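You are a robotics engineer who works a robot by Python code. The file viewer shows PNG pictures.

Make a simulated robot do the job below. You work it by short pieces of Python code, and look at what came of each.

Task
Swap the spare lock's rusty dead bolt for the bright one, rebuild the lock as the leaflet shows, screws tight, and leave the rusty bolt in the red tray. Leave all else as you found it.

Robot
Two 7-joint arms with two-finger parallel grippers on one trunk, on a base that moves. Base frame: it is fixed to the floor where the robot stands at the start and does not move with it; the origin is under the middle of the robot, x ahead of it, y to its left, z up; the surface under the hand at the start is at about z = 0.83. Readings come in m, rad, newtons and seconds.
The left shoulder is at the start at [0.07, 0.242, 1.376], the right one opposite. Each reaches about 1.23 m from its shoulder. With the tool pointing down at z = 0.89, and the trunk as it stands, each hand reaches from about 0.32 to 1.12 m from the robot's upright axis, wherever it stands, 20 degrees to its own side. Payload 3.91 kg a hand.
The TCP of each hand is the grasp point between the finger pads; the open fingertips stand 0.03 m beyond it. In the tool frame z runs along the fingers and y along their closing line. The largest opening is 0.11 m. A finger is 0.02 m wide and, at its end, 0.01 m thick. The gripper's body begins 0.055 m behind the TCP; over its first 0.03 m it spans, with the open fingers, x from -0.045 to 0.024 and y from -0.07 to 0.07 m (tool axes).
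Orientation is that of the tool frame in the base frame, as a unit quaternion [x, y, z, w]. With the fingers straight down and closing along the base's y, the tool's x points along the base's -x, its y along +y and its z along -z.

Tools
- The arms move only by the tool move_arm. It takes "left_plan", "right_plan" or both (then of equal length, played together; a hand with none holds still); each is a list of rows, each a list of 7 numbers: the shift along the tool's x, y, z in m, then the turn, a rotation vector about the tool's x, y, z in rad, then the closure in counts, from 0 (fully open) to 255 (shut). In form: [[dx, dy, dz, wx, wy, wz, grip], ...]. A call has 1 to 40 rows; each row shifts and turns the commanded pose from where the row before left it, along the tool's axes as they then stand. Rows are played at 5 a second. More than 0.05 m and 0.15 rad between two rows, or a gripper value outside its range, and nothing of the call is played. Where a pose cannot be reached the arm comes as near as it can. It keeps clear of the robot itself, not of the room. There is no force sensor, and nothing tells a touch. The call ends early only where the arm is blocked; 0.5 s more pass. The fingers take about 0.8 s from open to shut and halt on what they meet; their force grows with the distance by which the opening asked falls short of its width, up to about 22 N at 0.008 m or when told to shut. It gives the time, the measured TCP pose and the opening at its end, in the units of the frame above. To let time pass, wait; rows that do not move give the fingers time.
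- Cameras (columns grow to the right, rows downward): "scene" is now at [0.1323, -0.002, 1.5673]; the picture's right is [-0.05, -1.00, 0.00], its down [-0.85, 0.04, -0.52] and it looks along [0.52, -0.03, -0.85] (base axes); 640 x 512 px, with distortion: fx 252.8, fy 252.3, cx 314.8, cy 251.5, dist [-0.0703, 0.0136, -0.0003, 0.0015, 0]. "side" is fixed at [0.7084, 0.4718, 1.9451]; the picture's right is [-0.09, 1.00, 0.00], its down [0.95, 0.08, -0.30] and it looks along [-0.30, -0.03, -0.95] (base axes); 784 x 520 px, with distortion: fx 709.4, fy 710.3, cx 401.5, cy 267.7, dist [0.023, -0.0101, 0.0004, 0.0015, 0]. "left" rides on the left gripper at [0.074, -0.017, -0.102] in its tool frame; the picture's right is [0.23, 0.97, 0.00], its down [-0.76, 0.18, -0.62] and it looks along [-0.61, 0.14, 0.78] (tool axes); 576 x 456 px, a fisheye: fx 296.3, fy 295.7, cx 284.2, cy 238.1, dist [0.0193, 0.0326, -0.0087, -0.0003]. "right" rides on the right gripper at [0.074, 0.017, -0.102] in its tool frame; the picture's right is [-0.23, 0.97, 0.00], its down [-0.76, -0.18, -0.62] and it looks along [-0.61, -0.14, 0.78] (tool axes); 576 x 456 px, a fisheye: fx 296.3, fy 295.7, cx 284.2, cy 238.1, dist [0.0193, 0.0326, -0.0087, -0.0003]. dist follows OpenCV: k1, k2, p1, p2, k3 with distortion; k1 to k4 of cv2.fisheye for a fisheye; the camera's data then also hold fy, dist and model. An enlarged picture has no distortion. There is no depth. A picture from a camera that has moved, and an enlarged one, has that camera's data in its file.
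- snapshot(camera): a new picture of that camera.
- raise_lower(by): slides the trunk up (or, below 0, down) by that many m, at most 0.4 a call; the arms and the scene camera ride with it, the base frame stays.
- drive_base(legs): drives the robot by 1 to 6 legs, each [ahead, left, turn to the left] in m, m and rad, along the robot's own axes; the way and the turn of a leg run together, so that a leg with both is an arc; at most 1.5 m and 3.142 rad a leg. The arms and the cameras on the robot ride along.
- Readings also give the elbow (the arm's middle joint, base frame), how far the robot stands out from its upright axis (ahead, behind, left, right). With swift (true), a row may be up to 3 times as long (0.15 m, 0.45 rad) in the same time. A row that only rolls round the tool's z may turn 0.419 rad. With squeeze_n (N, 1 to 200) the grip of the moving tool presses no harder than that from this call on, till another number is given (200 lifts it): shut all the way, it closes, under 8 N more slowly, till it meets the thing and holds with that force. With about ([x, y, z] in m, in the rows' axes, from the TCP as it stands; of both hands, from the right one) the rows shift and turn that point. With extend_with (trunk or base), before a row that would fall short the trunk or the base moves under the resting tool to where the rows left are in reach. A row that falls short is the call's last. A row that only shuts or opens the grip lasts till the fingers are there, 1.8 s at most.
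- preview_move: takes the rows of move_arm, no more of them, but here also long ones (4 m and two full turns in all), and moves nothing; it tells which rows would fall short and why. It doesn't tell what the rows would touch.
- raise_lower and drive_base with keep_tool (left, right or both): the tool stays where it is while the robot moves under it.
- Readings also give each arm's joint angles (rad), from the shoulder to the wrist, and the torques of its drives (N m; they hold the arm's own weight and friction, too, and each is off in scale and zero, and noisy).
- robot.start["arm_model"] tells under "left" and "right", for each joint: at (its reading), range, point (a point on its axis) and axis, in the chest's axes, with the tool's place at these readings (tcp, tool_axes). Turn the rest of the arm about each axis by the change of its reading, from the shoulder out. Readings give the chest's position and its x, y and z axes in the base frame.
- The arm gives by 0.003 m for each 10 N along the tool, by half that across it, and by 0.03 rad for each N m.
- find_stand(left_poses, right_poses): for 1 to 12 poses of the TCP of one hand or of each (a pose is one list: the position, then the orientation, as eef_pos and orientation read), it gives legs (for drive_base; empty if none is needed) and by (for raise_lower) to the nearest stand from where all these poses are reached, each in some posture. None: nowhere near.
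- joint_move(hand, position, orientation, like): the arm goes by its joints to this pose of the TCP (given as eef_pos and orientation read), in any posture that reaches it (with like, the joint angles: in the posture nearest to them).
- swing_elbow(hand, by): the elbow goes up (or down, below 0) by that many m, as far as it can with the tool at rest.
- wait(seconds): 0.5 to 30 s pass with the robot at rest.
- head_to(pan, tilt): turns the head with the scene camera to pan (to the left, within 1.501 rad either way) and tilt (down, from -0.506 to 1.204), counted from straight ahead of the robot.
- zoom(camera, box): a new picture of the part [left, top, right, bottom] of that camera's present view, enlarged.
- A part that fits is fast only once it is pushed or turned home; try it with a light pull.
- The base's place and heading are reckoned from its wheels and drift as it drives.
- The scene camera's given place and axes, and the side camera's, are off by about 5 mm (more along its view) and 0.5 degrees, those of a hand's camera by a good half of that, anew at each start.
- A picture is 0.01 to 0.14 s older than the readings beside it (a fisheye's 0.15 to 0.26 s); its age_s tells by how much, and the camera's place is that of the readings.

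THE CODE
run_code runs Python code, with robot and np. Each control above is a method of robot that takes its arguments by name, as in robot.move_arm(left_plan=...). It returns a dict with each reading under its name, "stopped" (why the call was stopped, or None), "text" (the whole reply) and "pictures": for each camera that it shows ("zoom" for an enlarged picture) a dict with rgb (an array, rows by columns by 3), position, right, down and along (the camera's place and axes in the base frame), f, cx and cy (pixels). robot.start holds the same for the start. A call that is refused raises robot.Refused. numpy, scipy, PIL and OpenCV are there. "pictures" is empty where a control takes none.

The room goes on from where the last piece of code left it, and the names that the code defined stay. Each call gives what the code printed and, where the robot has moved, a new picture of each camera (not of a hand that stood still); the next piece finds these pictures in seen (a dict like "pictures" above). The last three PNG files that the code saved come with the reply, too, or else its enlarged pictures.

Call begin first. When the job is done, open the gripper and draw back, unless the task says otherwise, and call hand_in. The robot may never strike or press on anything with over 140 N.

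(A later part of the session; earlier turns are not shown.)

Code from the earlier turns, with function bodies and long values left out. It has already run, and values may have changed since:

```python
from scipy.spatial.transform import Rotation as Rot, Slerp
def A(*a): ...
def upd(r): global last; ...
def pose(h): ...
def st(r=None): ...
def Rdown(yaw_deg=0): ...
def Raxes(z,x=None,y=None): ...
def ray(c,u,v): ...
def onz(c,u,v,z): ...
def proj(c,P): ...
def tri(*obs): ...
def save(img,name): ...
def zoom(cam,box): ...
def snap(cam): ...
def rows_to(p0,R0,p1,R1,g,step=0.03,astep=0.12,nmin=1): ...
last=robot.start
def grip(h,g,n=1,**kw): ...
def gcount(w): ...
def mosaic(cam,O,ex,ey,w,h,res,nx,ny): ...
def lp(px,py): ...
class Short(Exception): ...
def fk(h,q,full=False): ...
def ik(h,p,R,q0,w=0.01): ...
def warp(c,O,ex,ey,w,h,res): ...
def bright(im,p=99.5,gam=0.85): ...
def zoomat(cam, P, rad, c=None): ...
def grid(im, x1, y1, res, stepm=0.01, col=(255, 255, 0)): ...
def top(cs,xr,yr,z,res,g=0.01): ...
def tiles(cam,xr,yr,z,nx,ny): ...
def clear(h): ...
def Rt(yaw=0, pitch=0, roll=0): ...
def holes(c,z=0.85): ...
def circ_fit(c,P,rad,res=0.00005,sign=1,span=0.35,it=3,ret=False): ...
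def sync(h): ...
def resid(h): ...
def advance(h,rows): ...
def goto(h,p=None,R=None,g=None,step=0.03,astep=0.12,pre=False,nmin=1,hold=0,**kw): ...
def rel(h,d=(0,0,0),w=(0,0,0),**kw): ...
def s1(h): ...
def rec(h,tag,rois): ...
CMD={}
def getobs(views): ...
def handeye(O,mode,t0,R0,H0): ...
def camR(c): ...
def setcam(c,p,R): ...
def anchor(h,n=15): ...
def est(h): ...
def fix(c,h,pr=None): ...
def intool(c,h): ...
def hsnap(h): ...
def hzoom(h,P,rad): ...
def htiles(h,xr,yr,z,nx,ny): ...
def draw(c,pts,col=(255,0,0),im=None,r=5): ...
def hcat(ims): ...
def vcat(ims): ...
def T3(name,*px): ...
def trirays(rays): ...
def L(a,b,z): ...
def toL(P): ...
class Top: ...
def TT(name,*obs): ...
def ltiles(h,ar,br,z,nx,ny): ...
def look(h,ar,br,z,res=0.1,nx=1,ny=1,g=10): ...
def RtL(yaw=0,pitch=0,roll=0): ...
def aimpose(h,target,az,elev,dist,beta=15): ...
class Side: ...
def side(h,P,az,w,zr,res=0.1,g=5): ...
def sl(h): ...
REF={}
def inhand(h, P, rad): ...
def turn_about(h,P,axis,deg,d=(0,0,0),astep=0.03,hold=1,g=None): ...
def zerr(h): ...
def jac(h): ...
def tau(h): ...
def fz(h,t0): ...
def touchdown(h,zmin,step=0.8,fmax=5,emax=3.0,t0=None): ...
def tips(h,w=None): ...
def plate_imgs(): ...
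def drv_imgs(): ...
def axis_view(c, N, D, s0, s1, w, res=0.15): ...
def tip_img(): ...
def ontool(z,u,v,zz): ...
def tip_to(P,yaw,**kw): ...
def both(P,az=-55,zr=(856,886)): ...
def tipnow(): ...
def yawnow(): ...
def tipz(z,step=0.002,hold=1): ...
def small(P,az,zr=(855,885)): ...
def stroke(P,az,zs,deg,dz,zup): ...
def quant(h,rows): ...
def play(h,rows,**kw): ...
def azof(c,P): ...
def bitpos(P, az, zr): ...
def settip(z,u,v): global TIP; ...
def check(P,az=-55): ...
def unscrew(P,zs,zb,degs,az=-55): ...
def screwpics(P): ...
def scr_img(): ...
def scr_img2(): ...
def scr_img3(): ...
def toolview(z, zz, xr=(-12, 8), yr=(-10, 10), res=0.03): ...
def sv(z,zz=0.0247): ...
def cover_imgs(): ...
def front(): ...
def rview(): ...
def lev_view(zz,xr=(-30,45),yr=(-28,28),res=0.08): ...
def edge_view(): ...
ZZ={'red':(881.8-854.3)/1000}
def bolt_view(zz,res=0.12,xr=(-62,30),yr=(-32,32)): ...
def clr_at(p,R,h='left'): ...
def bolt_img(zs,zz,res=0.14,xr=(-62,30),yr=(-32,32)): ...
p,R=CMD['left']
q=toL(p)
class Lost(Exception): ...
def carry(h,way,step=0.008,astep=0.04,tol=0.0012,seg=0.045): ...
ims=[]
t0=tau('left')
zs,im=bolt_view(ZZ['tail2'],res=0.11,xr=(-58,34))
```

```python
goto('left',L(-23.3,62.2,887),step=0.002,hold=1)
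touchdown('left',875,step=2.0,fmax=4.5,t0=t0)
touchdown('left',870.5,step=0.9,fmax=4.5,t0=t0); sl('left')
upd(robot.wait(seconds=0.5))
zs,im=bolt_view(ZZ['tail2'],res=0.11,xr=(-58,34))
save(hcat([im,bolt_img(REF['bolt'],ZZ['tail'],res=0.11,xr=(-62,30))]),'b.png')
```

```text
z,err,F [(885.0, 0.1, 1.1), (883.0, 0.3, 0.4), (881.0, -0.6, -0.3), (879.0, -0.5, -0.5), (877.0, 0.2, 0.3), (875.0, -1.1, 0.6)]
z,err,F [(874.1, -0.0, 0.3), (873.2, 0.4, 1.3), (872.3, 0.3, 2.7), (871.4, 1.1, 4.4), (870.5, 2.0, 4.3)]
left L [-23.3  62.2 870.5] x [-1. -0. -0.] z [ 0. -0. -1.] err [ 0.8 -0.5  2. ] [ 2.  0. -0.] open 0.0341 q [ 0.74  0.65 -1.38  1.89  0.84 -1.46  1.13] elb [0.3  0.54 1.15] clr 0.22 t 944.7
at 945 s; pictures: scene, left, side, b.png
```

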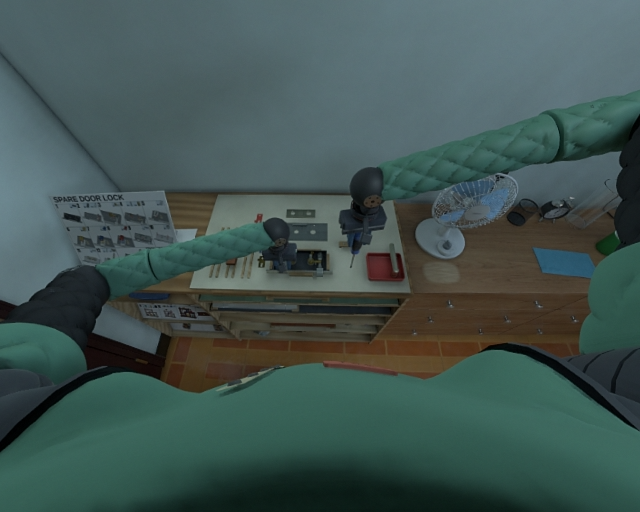

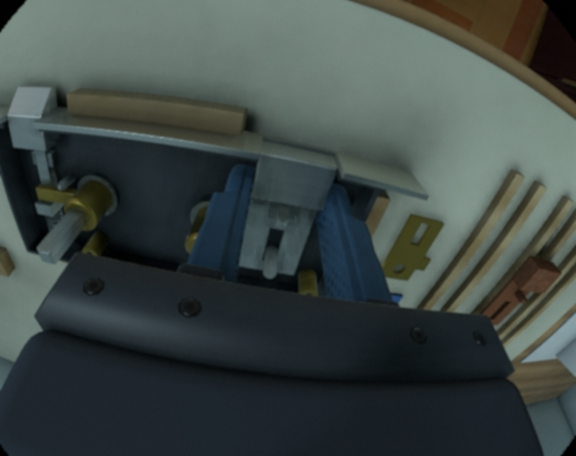

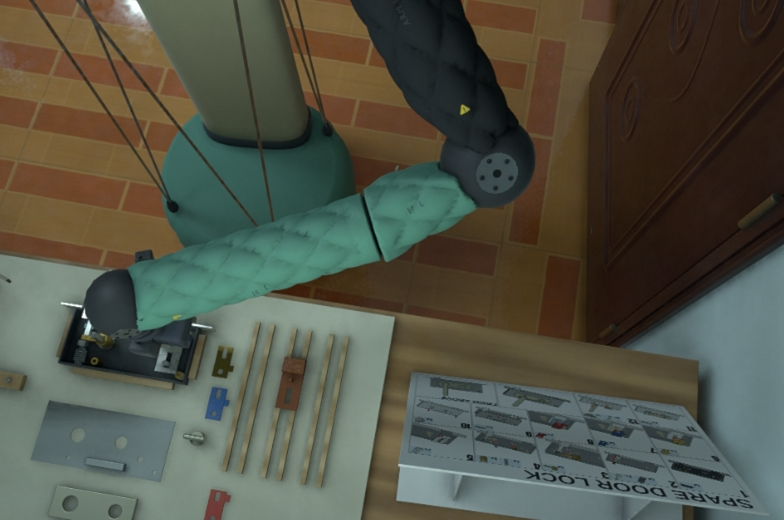

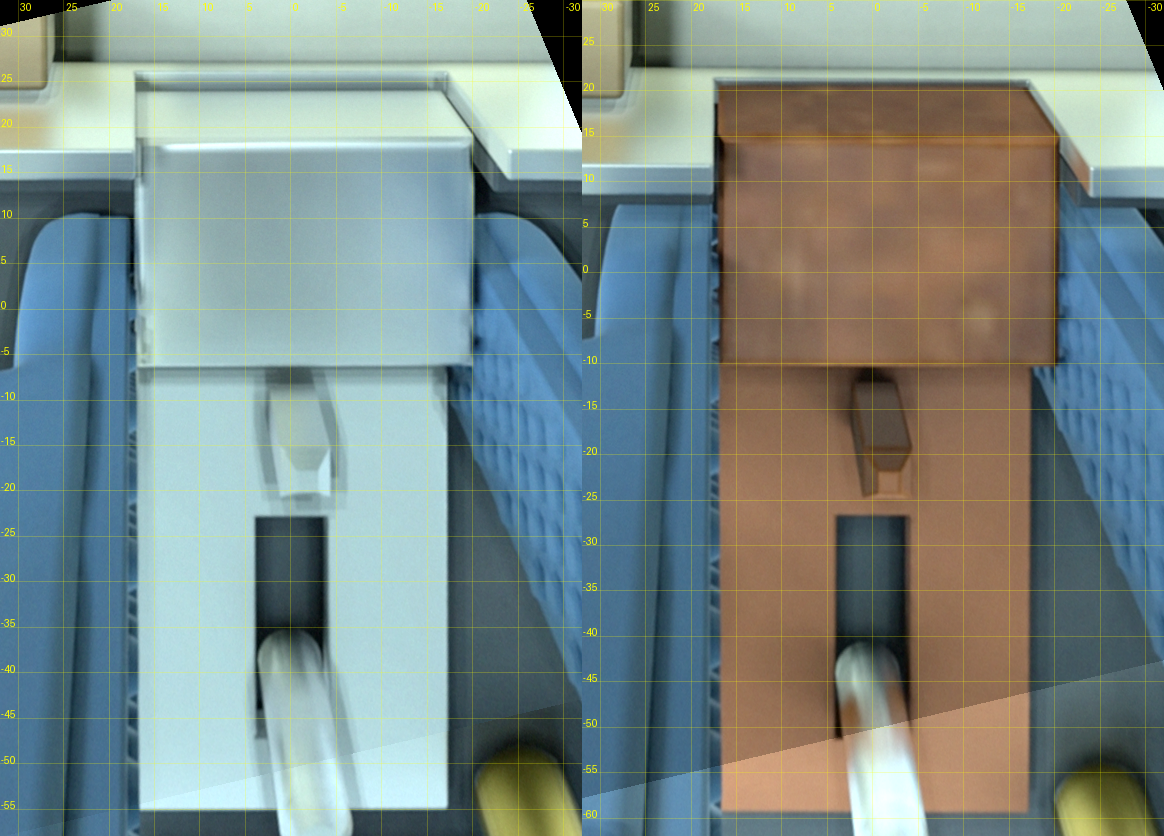

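```python
goto('left',L(-23.3,62.3,872.8),hold=1)
goto('left',L(-24.7,62.4,872.8),step=0.0007,hold=2)
goto('left',L(-24.7,62.4,871.8),hold=2); sl('left')
zs,im=bolt_view(ZZ['tail2'],res=0.11,xr=(-58,34))
save(hcat([im,bolt_img(REF['bolt'],ZZ['tail'],res=0.11,xr=(-62,30))]),'b.png')
```

```text
left L [-24.7  62.4 871.8] x [-1. -0. -0.] z [ 0. -0. -1.] err [ 0.4 -1.3  0.8] [ 2.  0. -0.] open 0.0341 q [ 0.74  0.66 -1.38  1.9   0.84 -1.46  1.13] elb [0.3  0.54 1.15] clr 0.22 t 947.4
at 947 s; pictures: scene, side, b.png
```

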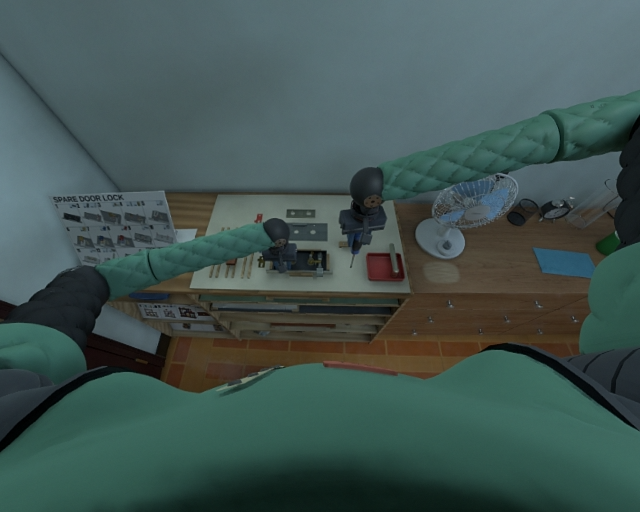

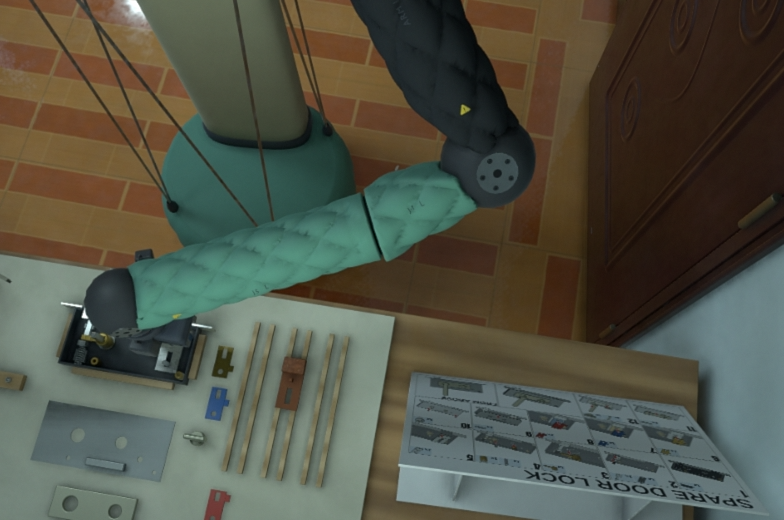

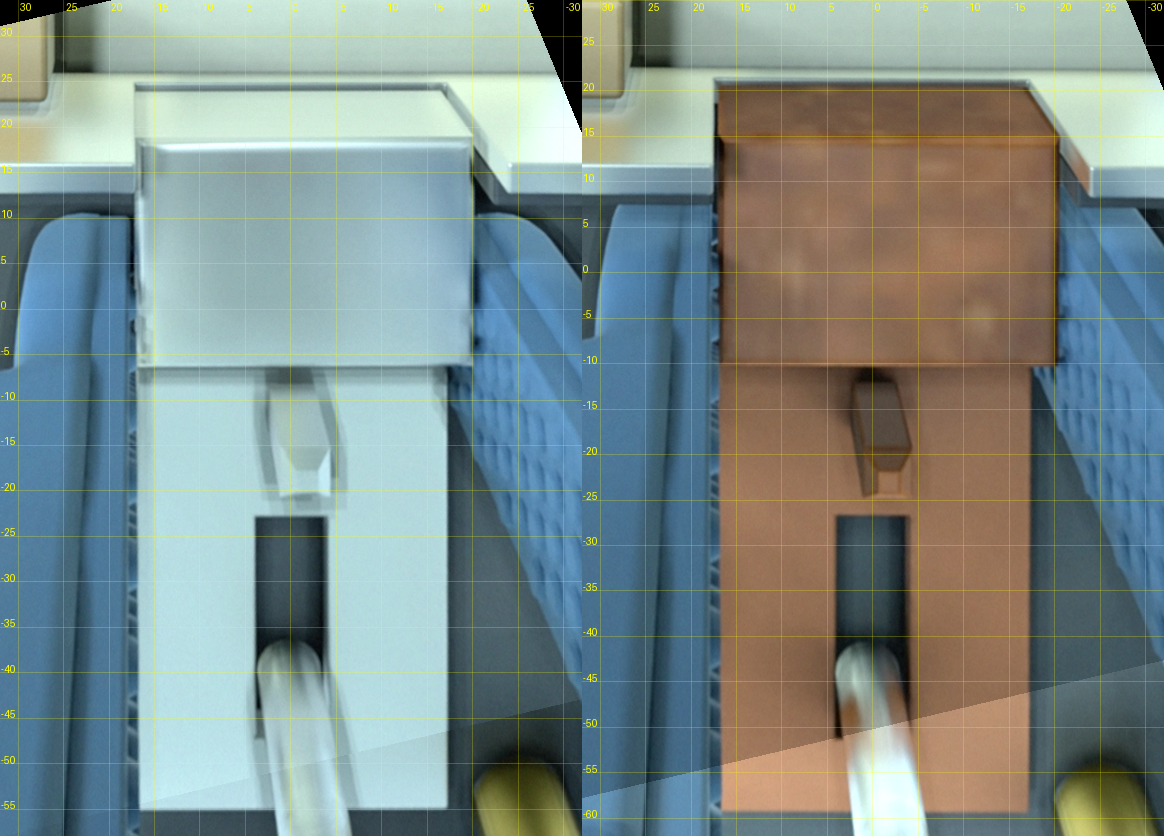

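```python
grip('left',gcount(0.039),2)
zs,im0=bolt_view(ZZ['tail2'],res=0.14,xr=(-58,34))
goto('left',L(-24.7,62.3,900),step=0.006,hold=1)
zs,im1=bolt_view((900-845.1)/1000,res=0.14)
goto('left',L(-24.7,62.3,912),step=0.012)
goto('left',L(12,148.7,912),g=gcount(0.037),step=0.02)
goto('left',L(12,148.7,880),step=0.01,hold=2); sl('left')
z,im2=lev_view((880-841)/1000,res=0.12)
save(hcat([im0,im1,im2]),'b.png')
```

```text
opening 0.0391
left L [ 12.  148.7 880. ] x [-1. -0. -0.] z [ 0. -0. -1.] err [ 1.1 -0.4  2.3] [-3. -6. -0.] open 0.0369 q [ 0.76  0.77 -1.34  1.86  0.92 -1.4   1.  ] elb [0.28 0.59 1.18] clr 0.18 t 954.1
at 954 s; pictures: scene, left, side, b.png
```

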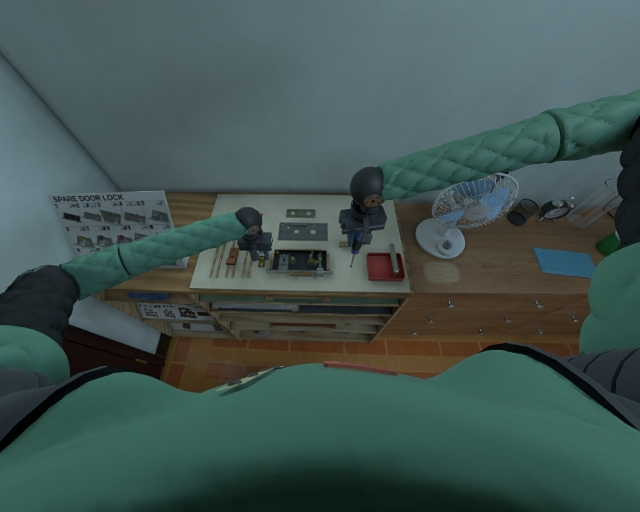

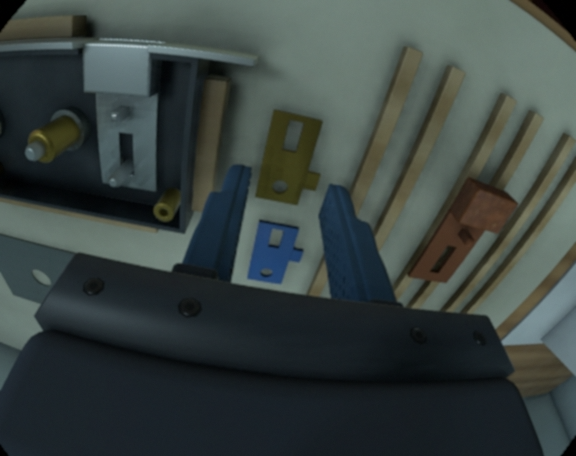

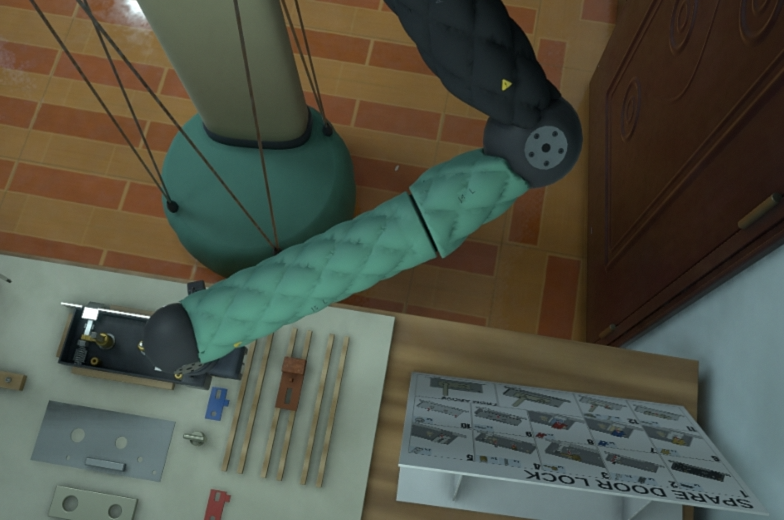

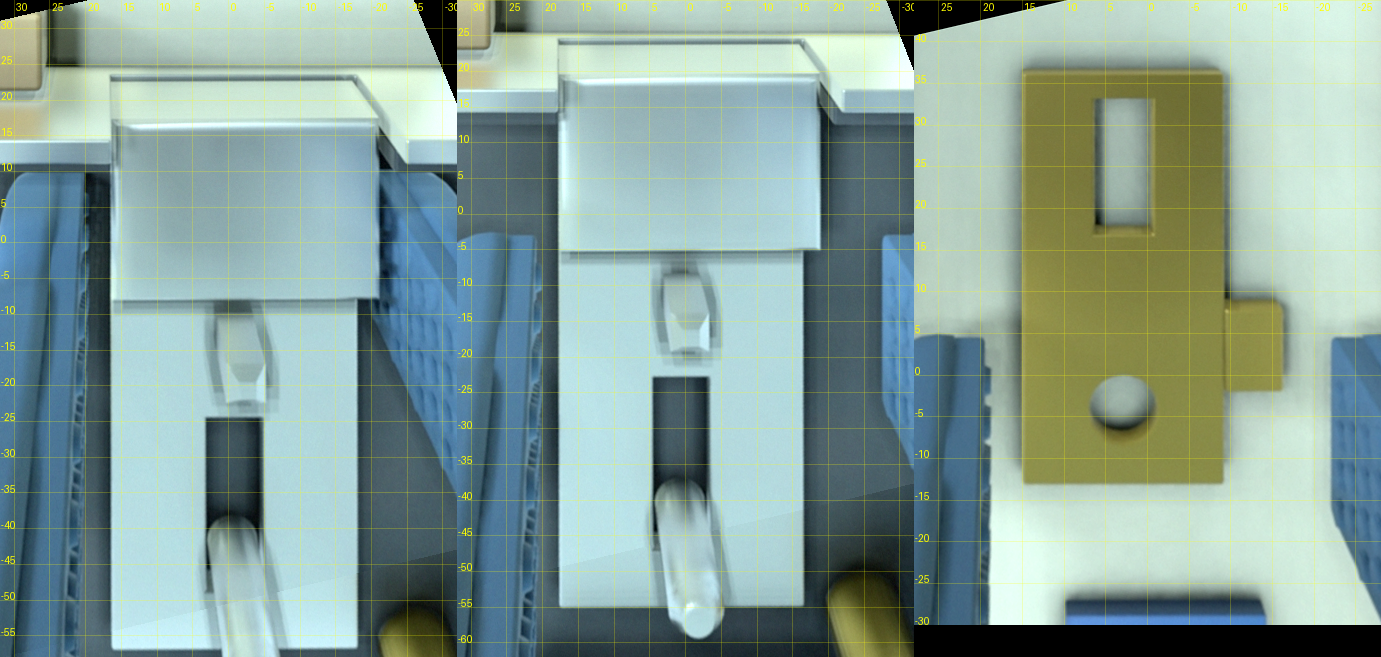

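```python
goto('left',L(12,149,869.1),step=0.003,hold=2)
grip('left',255,2,squeeze_n=12)
goto('left',L(12,149,874),step=0.002,hold=1)
z,im0=lev_view(ZZ['yel'],res=0.12)
carry('left',[(L(12,149,902),None),(L(14.5,65.5,902),None)],step=0.007)
goto('left',L(14.5,65.5,897),step=0.002,hold=3); sl('left')
z,im=lev_view(ZZ['yel'],res=0.1)
def lev_img(z,zz,xr=(-30,45),yr=(-28,28),res=0.1):
    im,m=warp(z,A(xr[1]/1000,yr[0]/1000,zz),A(0,1,0),A(-1,0,0),(yr[1]-yr[0])/1000,(xr[1]-xr[0])/1000,res/1000)
    return grid(bright(im),xr[1]/1000,-yr[0]/1000,res/1000,0.005)
save(hcat([im0,im,lev_img(REF['yel_897'],ZZ['yel'])]),'b.png')
```

```text
opening 0.0304
left L [ 14.5  65.5 897. ] x [-1. -0. -0.] z [ 0. -0. -1.] err [ 0.5 -0.1  0.6] [ 0. -4. -2.] open 0.0304 q [ 0.78  0.64 -1.34  1.86  0.89 -1.48  1.09] elb [0.31 0.54 1.16] clr 0.21 t 963.6
at 964 s; pictures: scene, left, side, b.png
```

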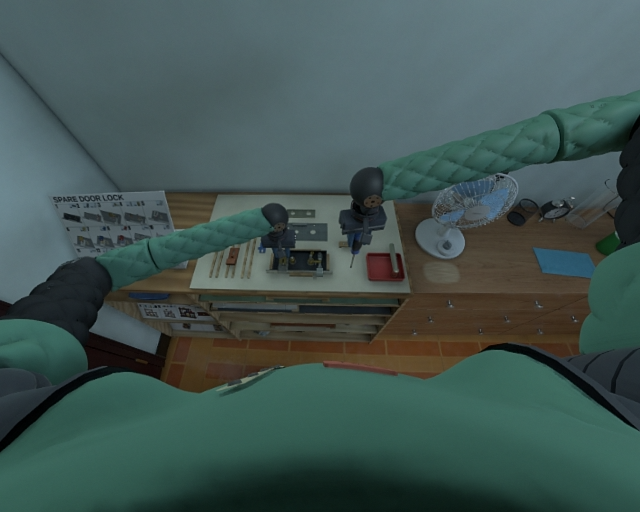

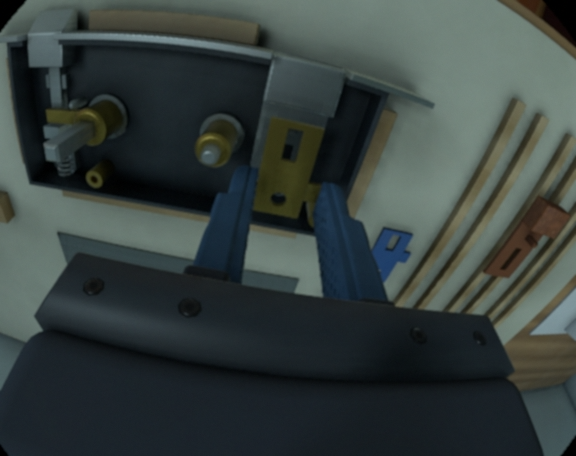

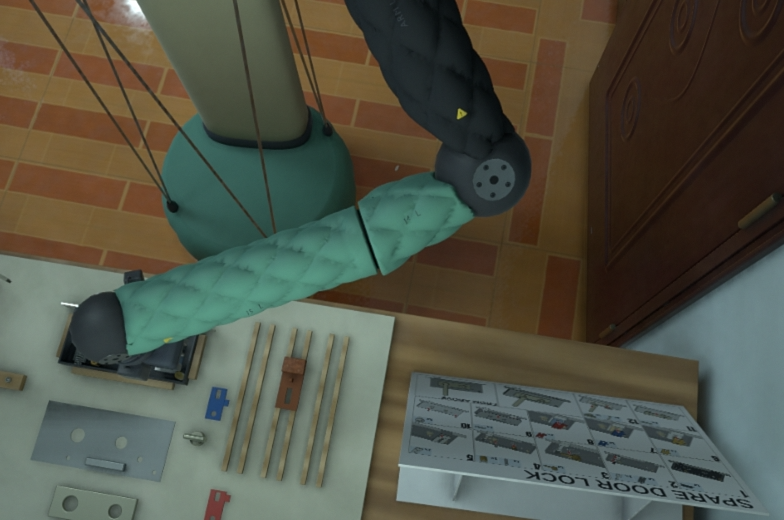

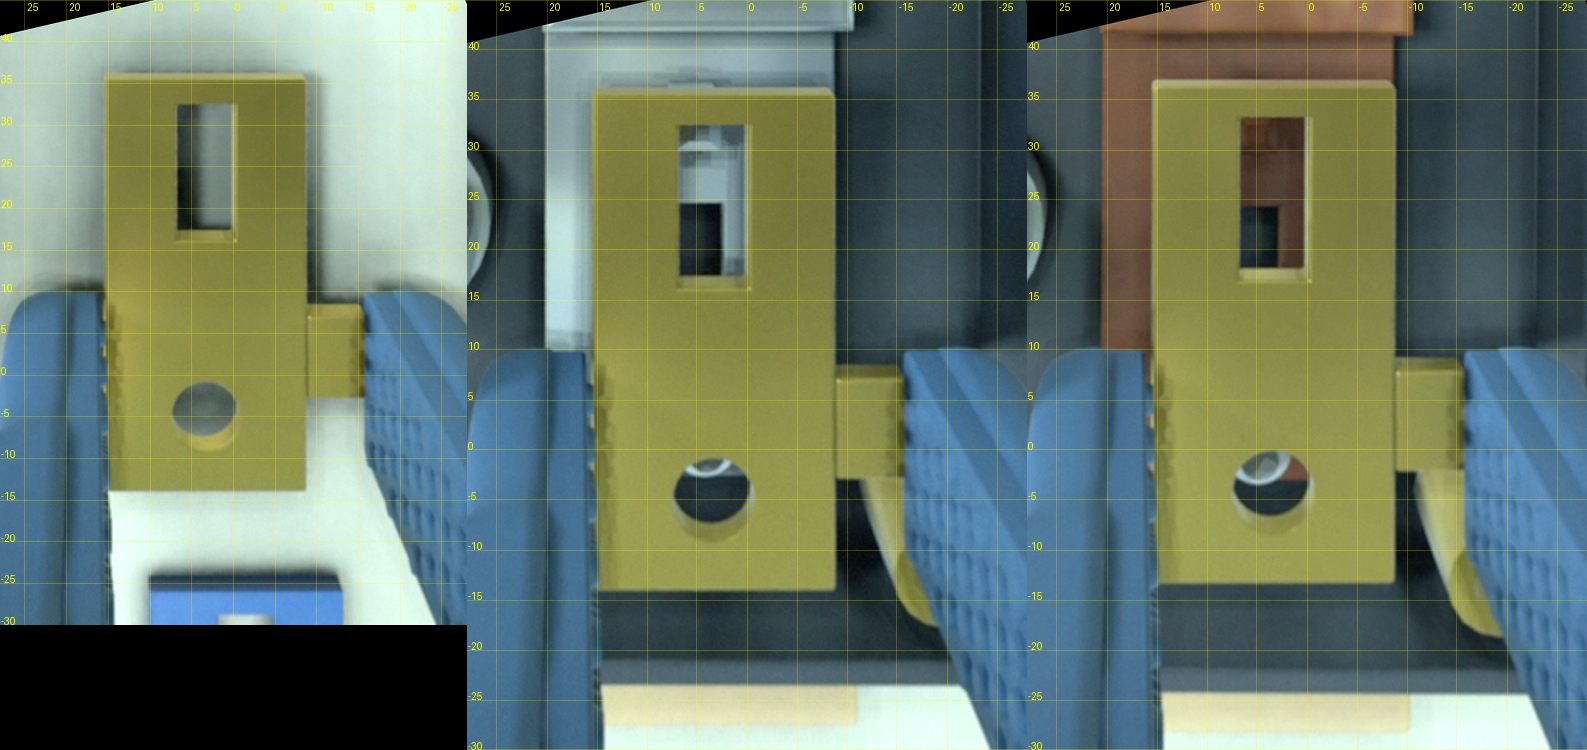

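```python
goto('left',L(13.5,65.7,895),step=0.002,hold=1); t0=tau('left')
touchdown('left',890.5,step=1.5,fmax=4,t0=t0); upd(robot.wait(seconds=0.5)); sl('left')
z,im=lev_view(ZZ['yel'],res=0.1)
save(hcat([im,lev_img(REF['yel_890'],ZZ['yel'])]),'b.png')
```

```text
z,err,F [(893.5, 0.4, -0.9), (892.0, 0.2, -0.4), (890.5, 0.8, 1.1)]
left L [ 13.5  65.7 890.5] x [-1. -0. -0.] z [ 0. -0. -1.] err [ 0.4 -0.5  0.5] [-2. -4. -2.] open 0.0304 q [ 0.77  0.64 -1.34  1.85  0.88 -1.47  1.09] elb [0.31 0.54 1.16] clr 0.20 t 966.7
at 967 s; pictures: scene, left, side, b.png
```

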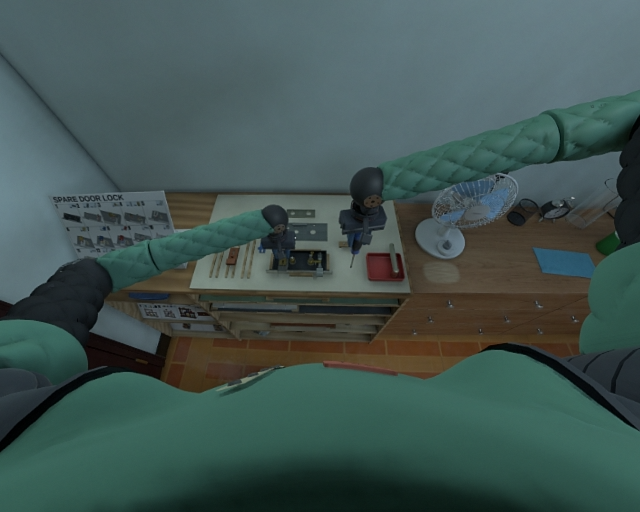

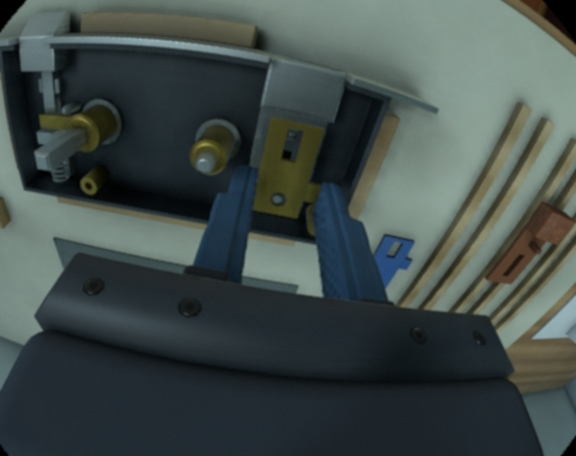

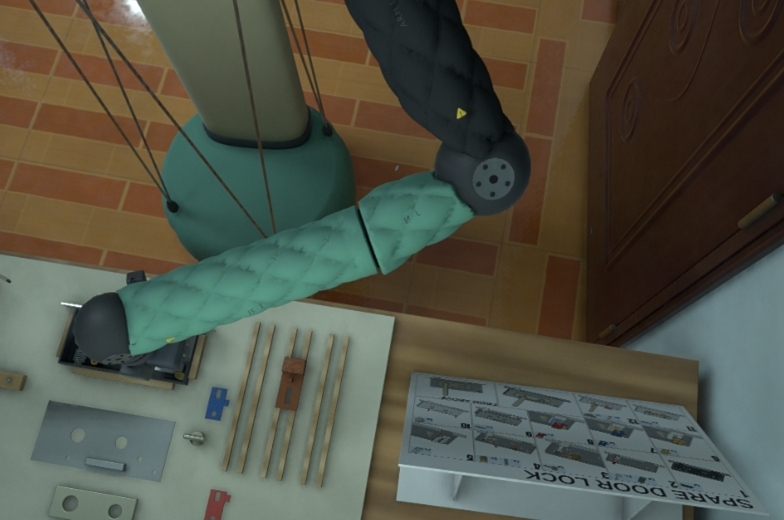

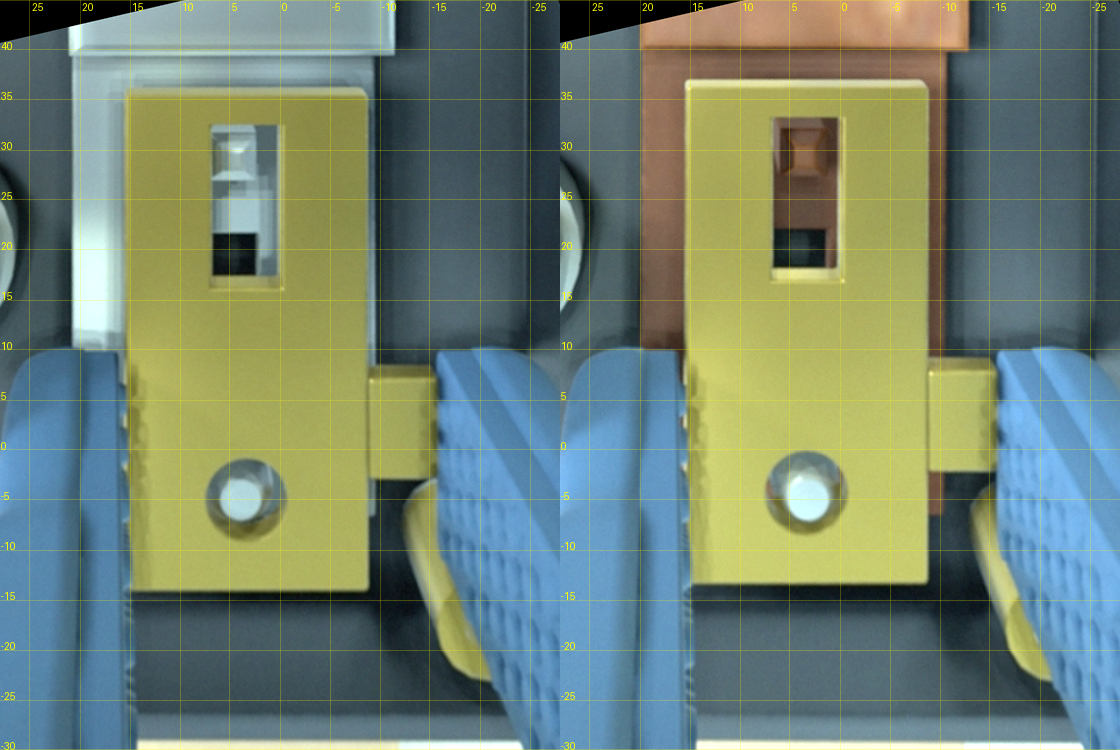

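```python
goto('left',L(13.5,65.1,889.5),hold=1)
touchdown('left',879,step=1.5,fmax=4,t0=t0)
z,im0=lev_view(ZZ['yel'],res=0.1)
touchdown('left',875.4,step=0.9,fmax=4,t0=t0); upd(robot.wait(seconds=0.5)); sl('left')
z,im=lev_view(ZZ['yel'],res=0.1)
save(hcat([im0,im,lev_img(REF['yel'],ZZ['yel'])]),'b.png')
```

```text
z,err,F [(888.0, 0.1, -0.7), (886.5, -0.1, -1.6), (885.0, -0.8, -0.5), (883.5, 0.3, -0.5), (882.0, -0.5, 0.8), (880.5, -0.8, -0.1), (879.0, -0.9, -1.8)]
z,err,F [(878.1, 0.1, -1.8), (877.2, -0.6, -1.1), (876.3, -0.1, 0.2), (875.4, 1.0, 1.4)]
left L [ 13.5  65.1 875.4] x [-1. -0. -0.] z [ 0. -0. -1.] err [1.3 0.2 1. ] [ 0. -4. -2.] open 0.0304 q [ 0.77  0.64 -1.36  1.83  0.88 -1.45  1.08] elb [0.31 0.53 1.15] clr 0.20 t 973.9
at 974 s; pictures: scene, left, side, b.png
```

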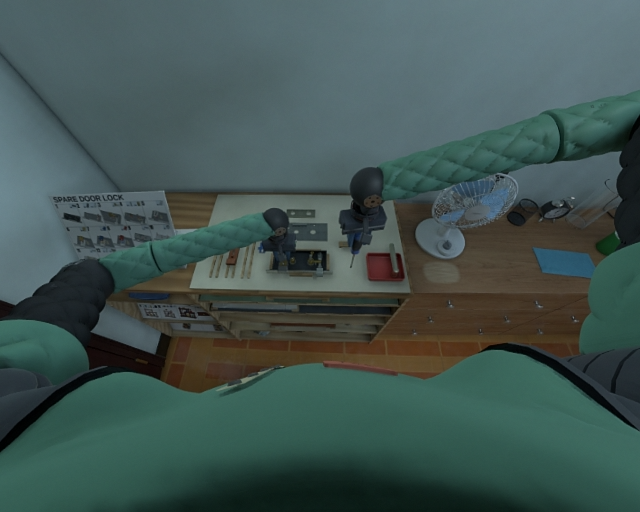

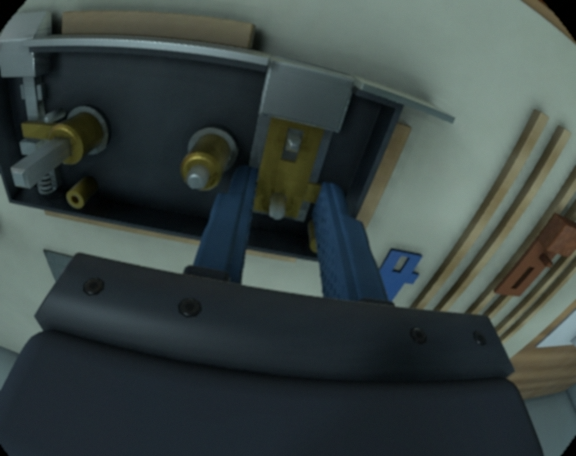

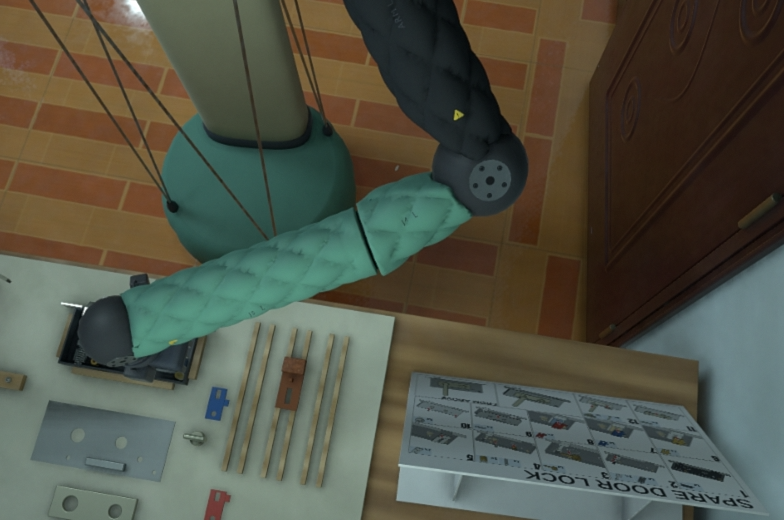

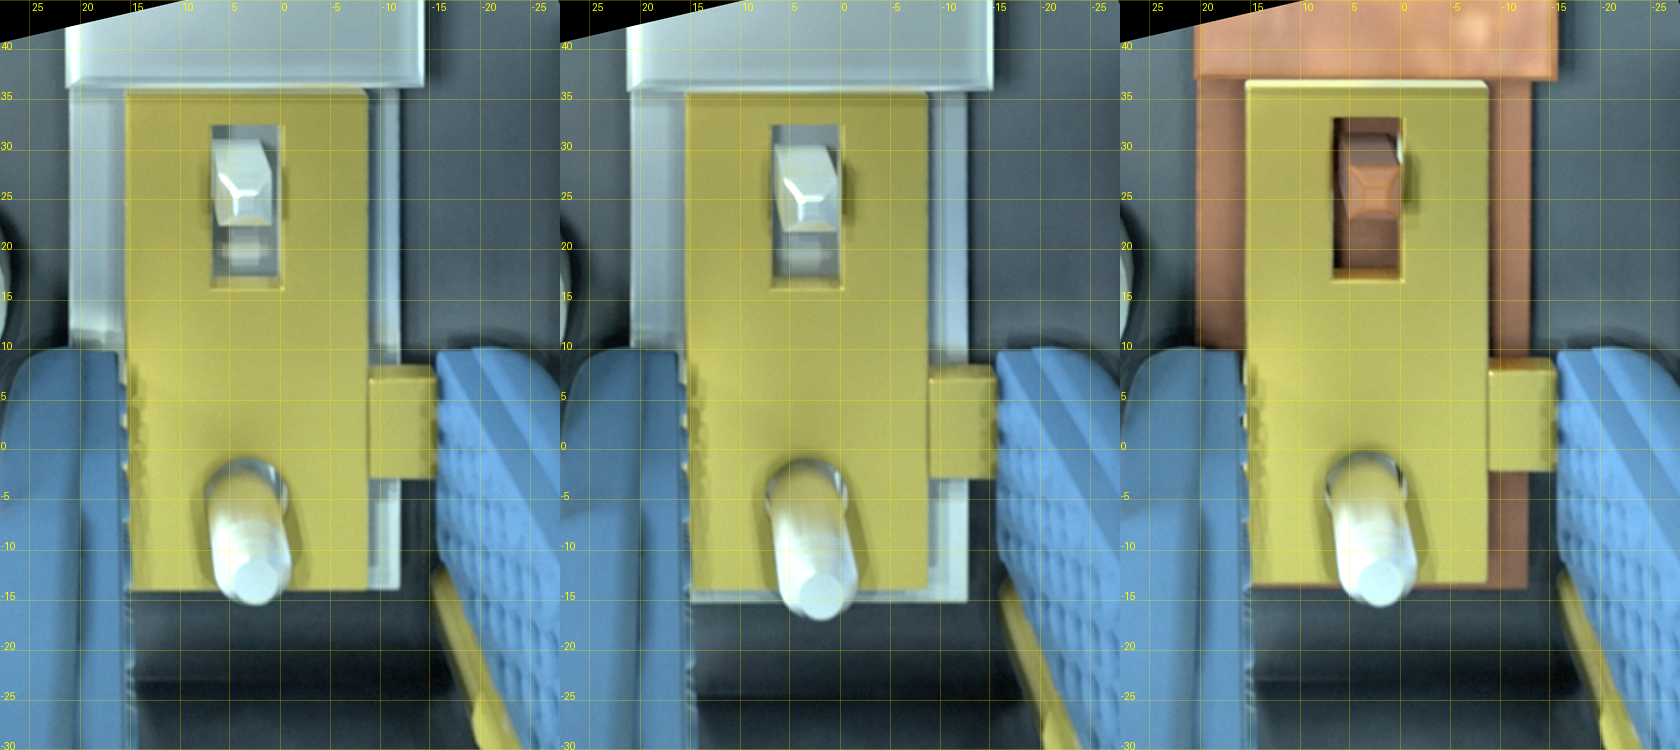

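```python
goto('left',L(13.8,65.0,876),hold=1)
grip('left',gcount(0.0342),2)
goto('left',L(13.8,65.0,894),step=0.005,hold=2)
z,im0=lev_view((894-848.2)/1000,res=0.12)
goto('left',L(13.8,65.0,910),step=0.012)
goto('left',L(78,150,910),g=gcount(0.030),step=0.02)
goto('left',L(78,150,875),step=0.01,hold=1)
goto('left',L(78,150,869.3),step=0.002,hold=2)
z,im1=lev_view(ZZ['blue'],res=0.12); sl('left')
save(hcat([im0,im1]),'b.png')
```

```text
opening 0.0346
left L [ 78.  150.  869.3] x [-1. -0. -0.] z [ 0. -0. -1.] err [ 0.3 -0.2 -1.1] [ 0. -2. -2.] open 0.0295 q [ 0.79  0.69 -1.31  1.7   0.95 -1.38  0.9 ] elb [0.31 0.56 1.18] clr 0.15 t 981.5
at 982 s; pictures: scene, left, side, b.png
```

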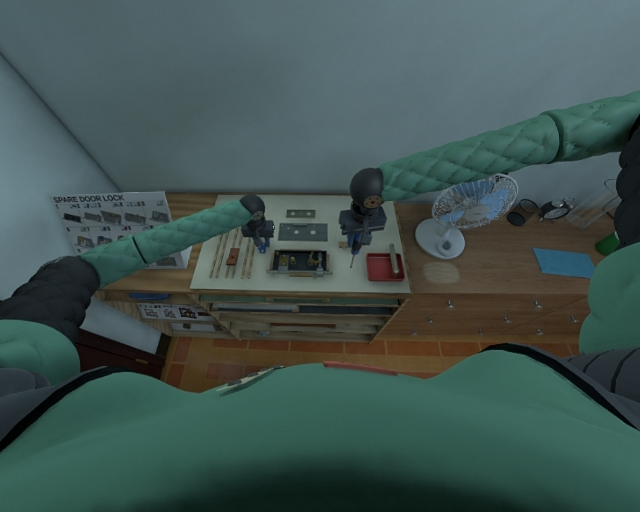

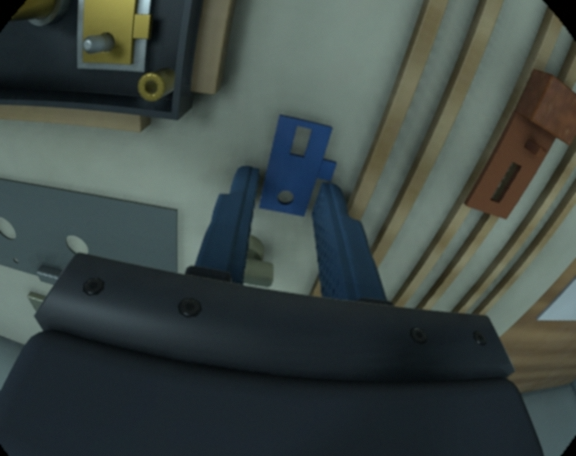

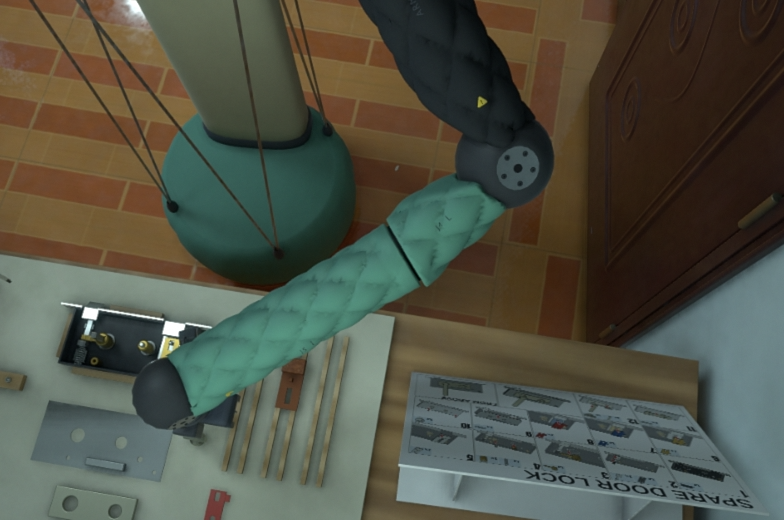

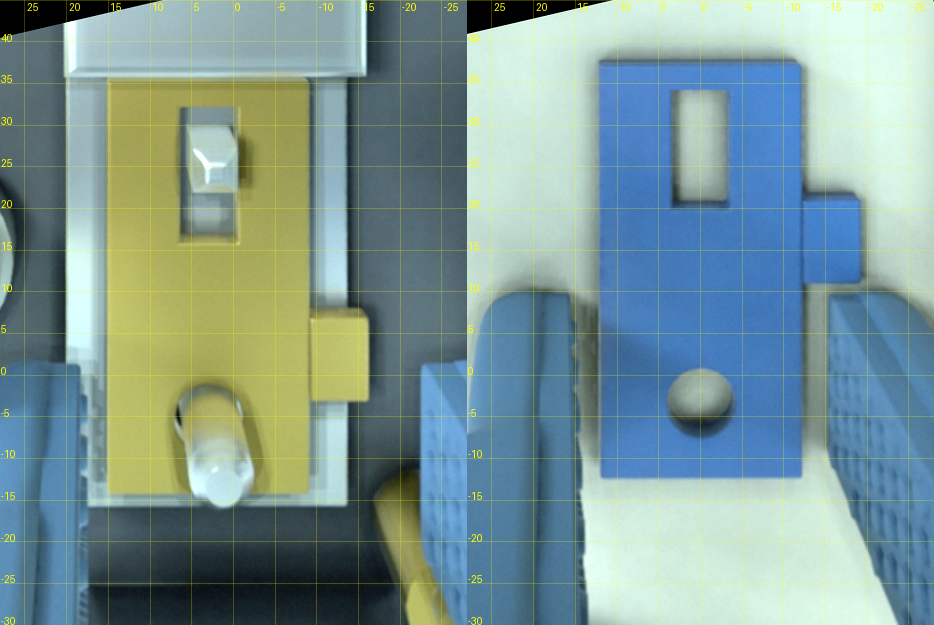

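```python
goto('left',L(79,149.8,869.2),hold=2)
grip('left',255,2,squeeze_n=12)
goto('left',L(79,149.8,874),step=0.002,hold=1)
z,im0=lev_view(ZZ['blue'],res=0.12); print(last['left_opening'])
carry('left',[(L(79,149.8,902),None),(L(16,61.8,902),None)],step=0.007)
goto('left',L(16,61.8,897),step=0.002,hold=3); sl('left')
z,im=lev_view(ZZ['blue'],res=0.1)
save(hcat([im0,im,lev_img(REF['blue_897'],ZZ['blue'])]),'b.png')
```

```text
opening 0.0237
0.0237
left L [ 16.   61.8 897. ] x [-1. -0. -0.] z [ 0. -0. -1.] err [ 0.8 -0.3 -1.1] [-4.  2. -0.] open 0.0237 q [ 0.78  0.63 -1.34  1.85  0.9  -1.48  1.09] elb [0.32 0.54 1.15] clr 0.20 t 991.5
at 992 s; pictures: scene, left, side, b.png
```

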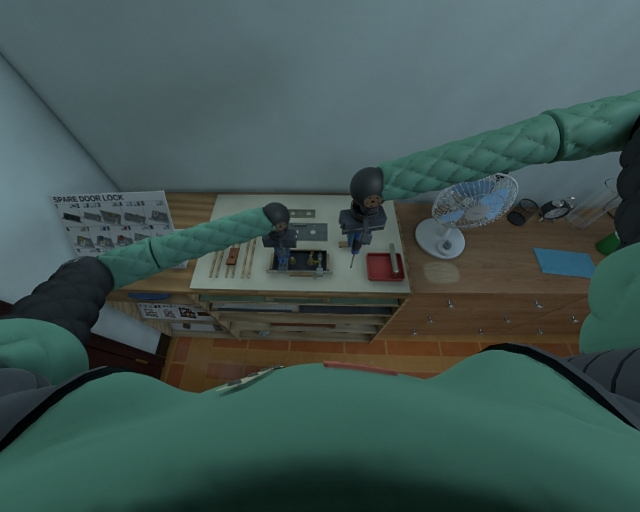

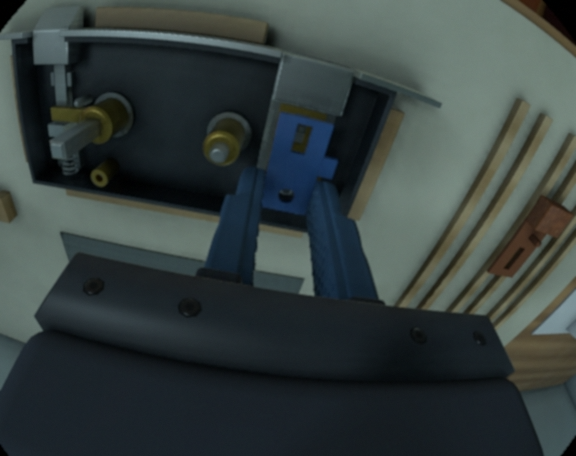

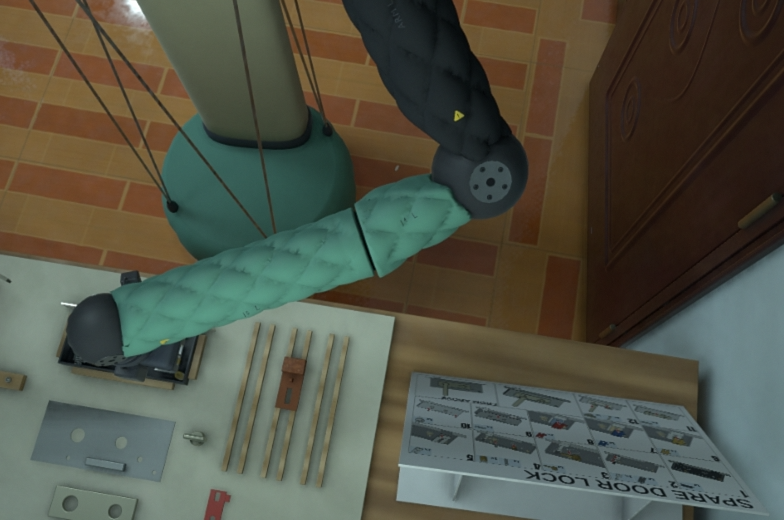

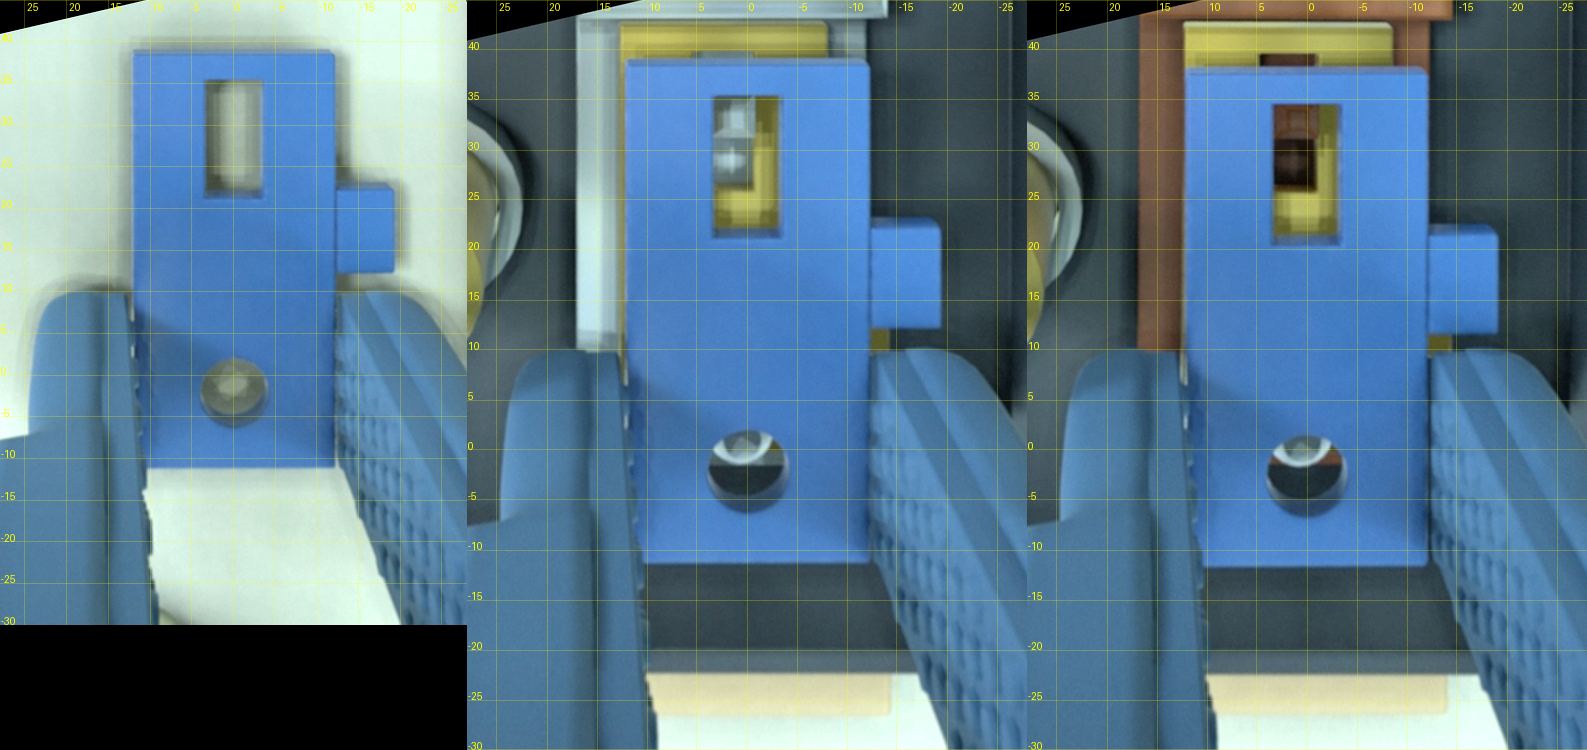

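```python
goto('left',L(16.3,61.8,895),step=0.002,hold=1); t0=tau('left')
touchdown('left',890.5,step=1.5,fmax=4,t0=t0); upd(robot.wait(seconds=0.5)); sl('left')
z,im=lev_view(ZZ['blue'],res=0.1)
save(hcat([im,lev_img(REF['blue_890'],ZZ['blue'])]),'b.png')
```

```text
z,err,F [(893.5, -0.5, -1.1), (892.0, 0.6, -2.1), (890.5, 0.3, -1.2)]
left L [ 16.3  61.8 890.5] x [-1. -0. -0.] z [ 0. -0. -1.] err [ 1.7 -0.4  0.3] [-4.  2. -0.] open 0.0237 q [ 0.78  0.63 -1.35  1.84  0.89 -1.48  1.09] elb [0.32 0.53 1.16] clr 0.20 t 994.4
at 994 s; pictures: scene, left, side, b.png
```

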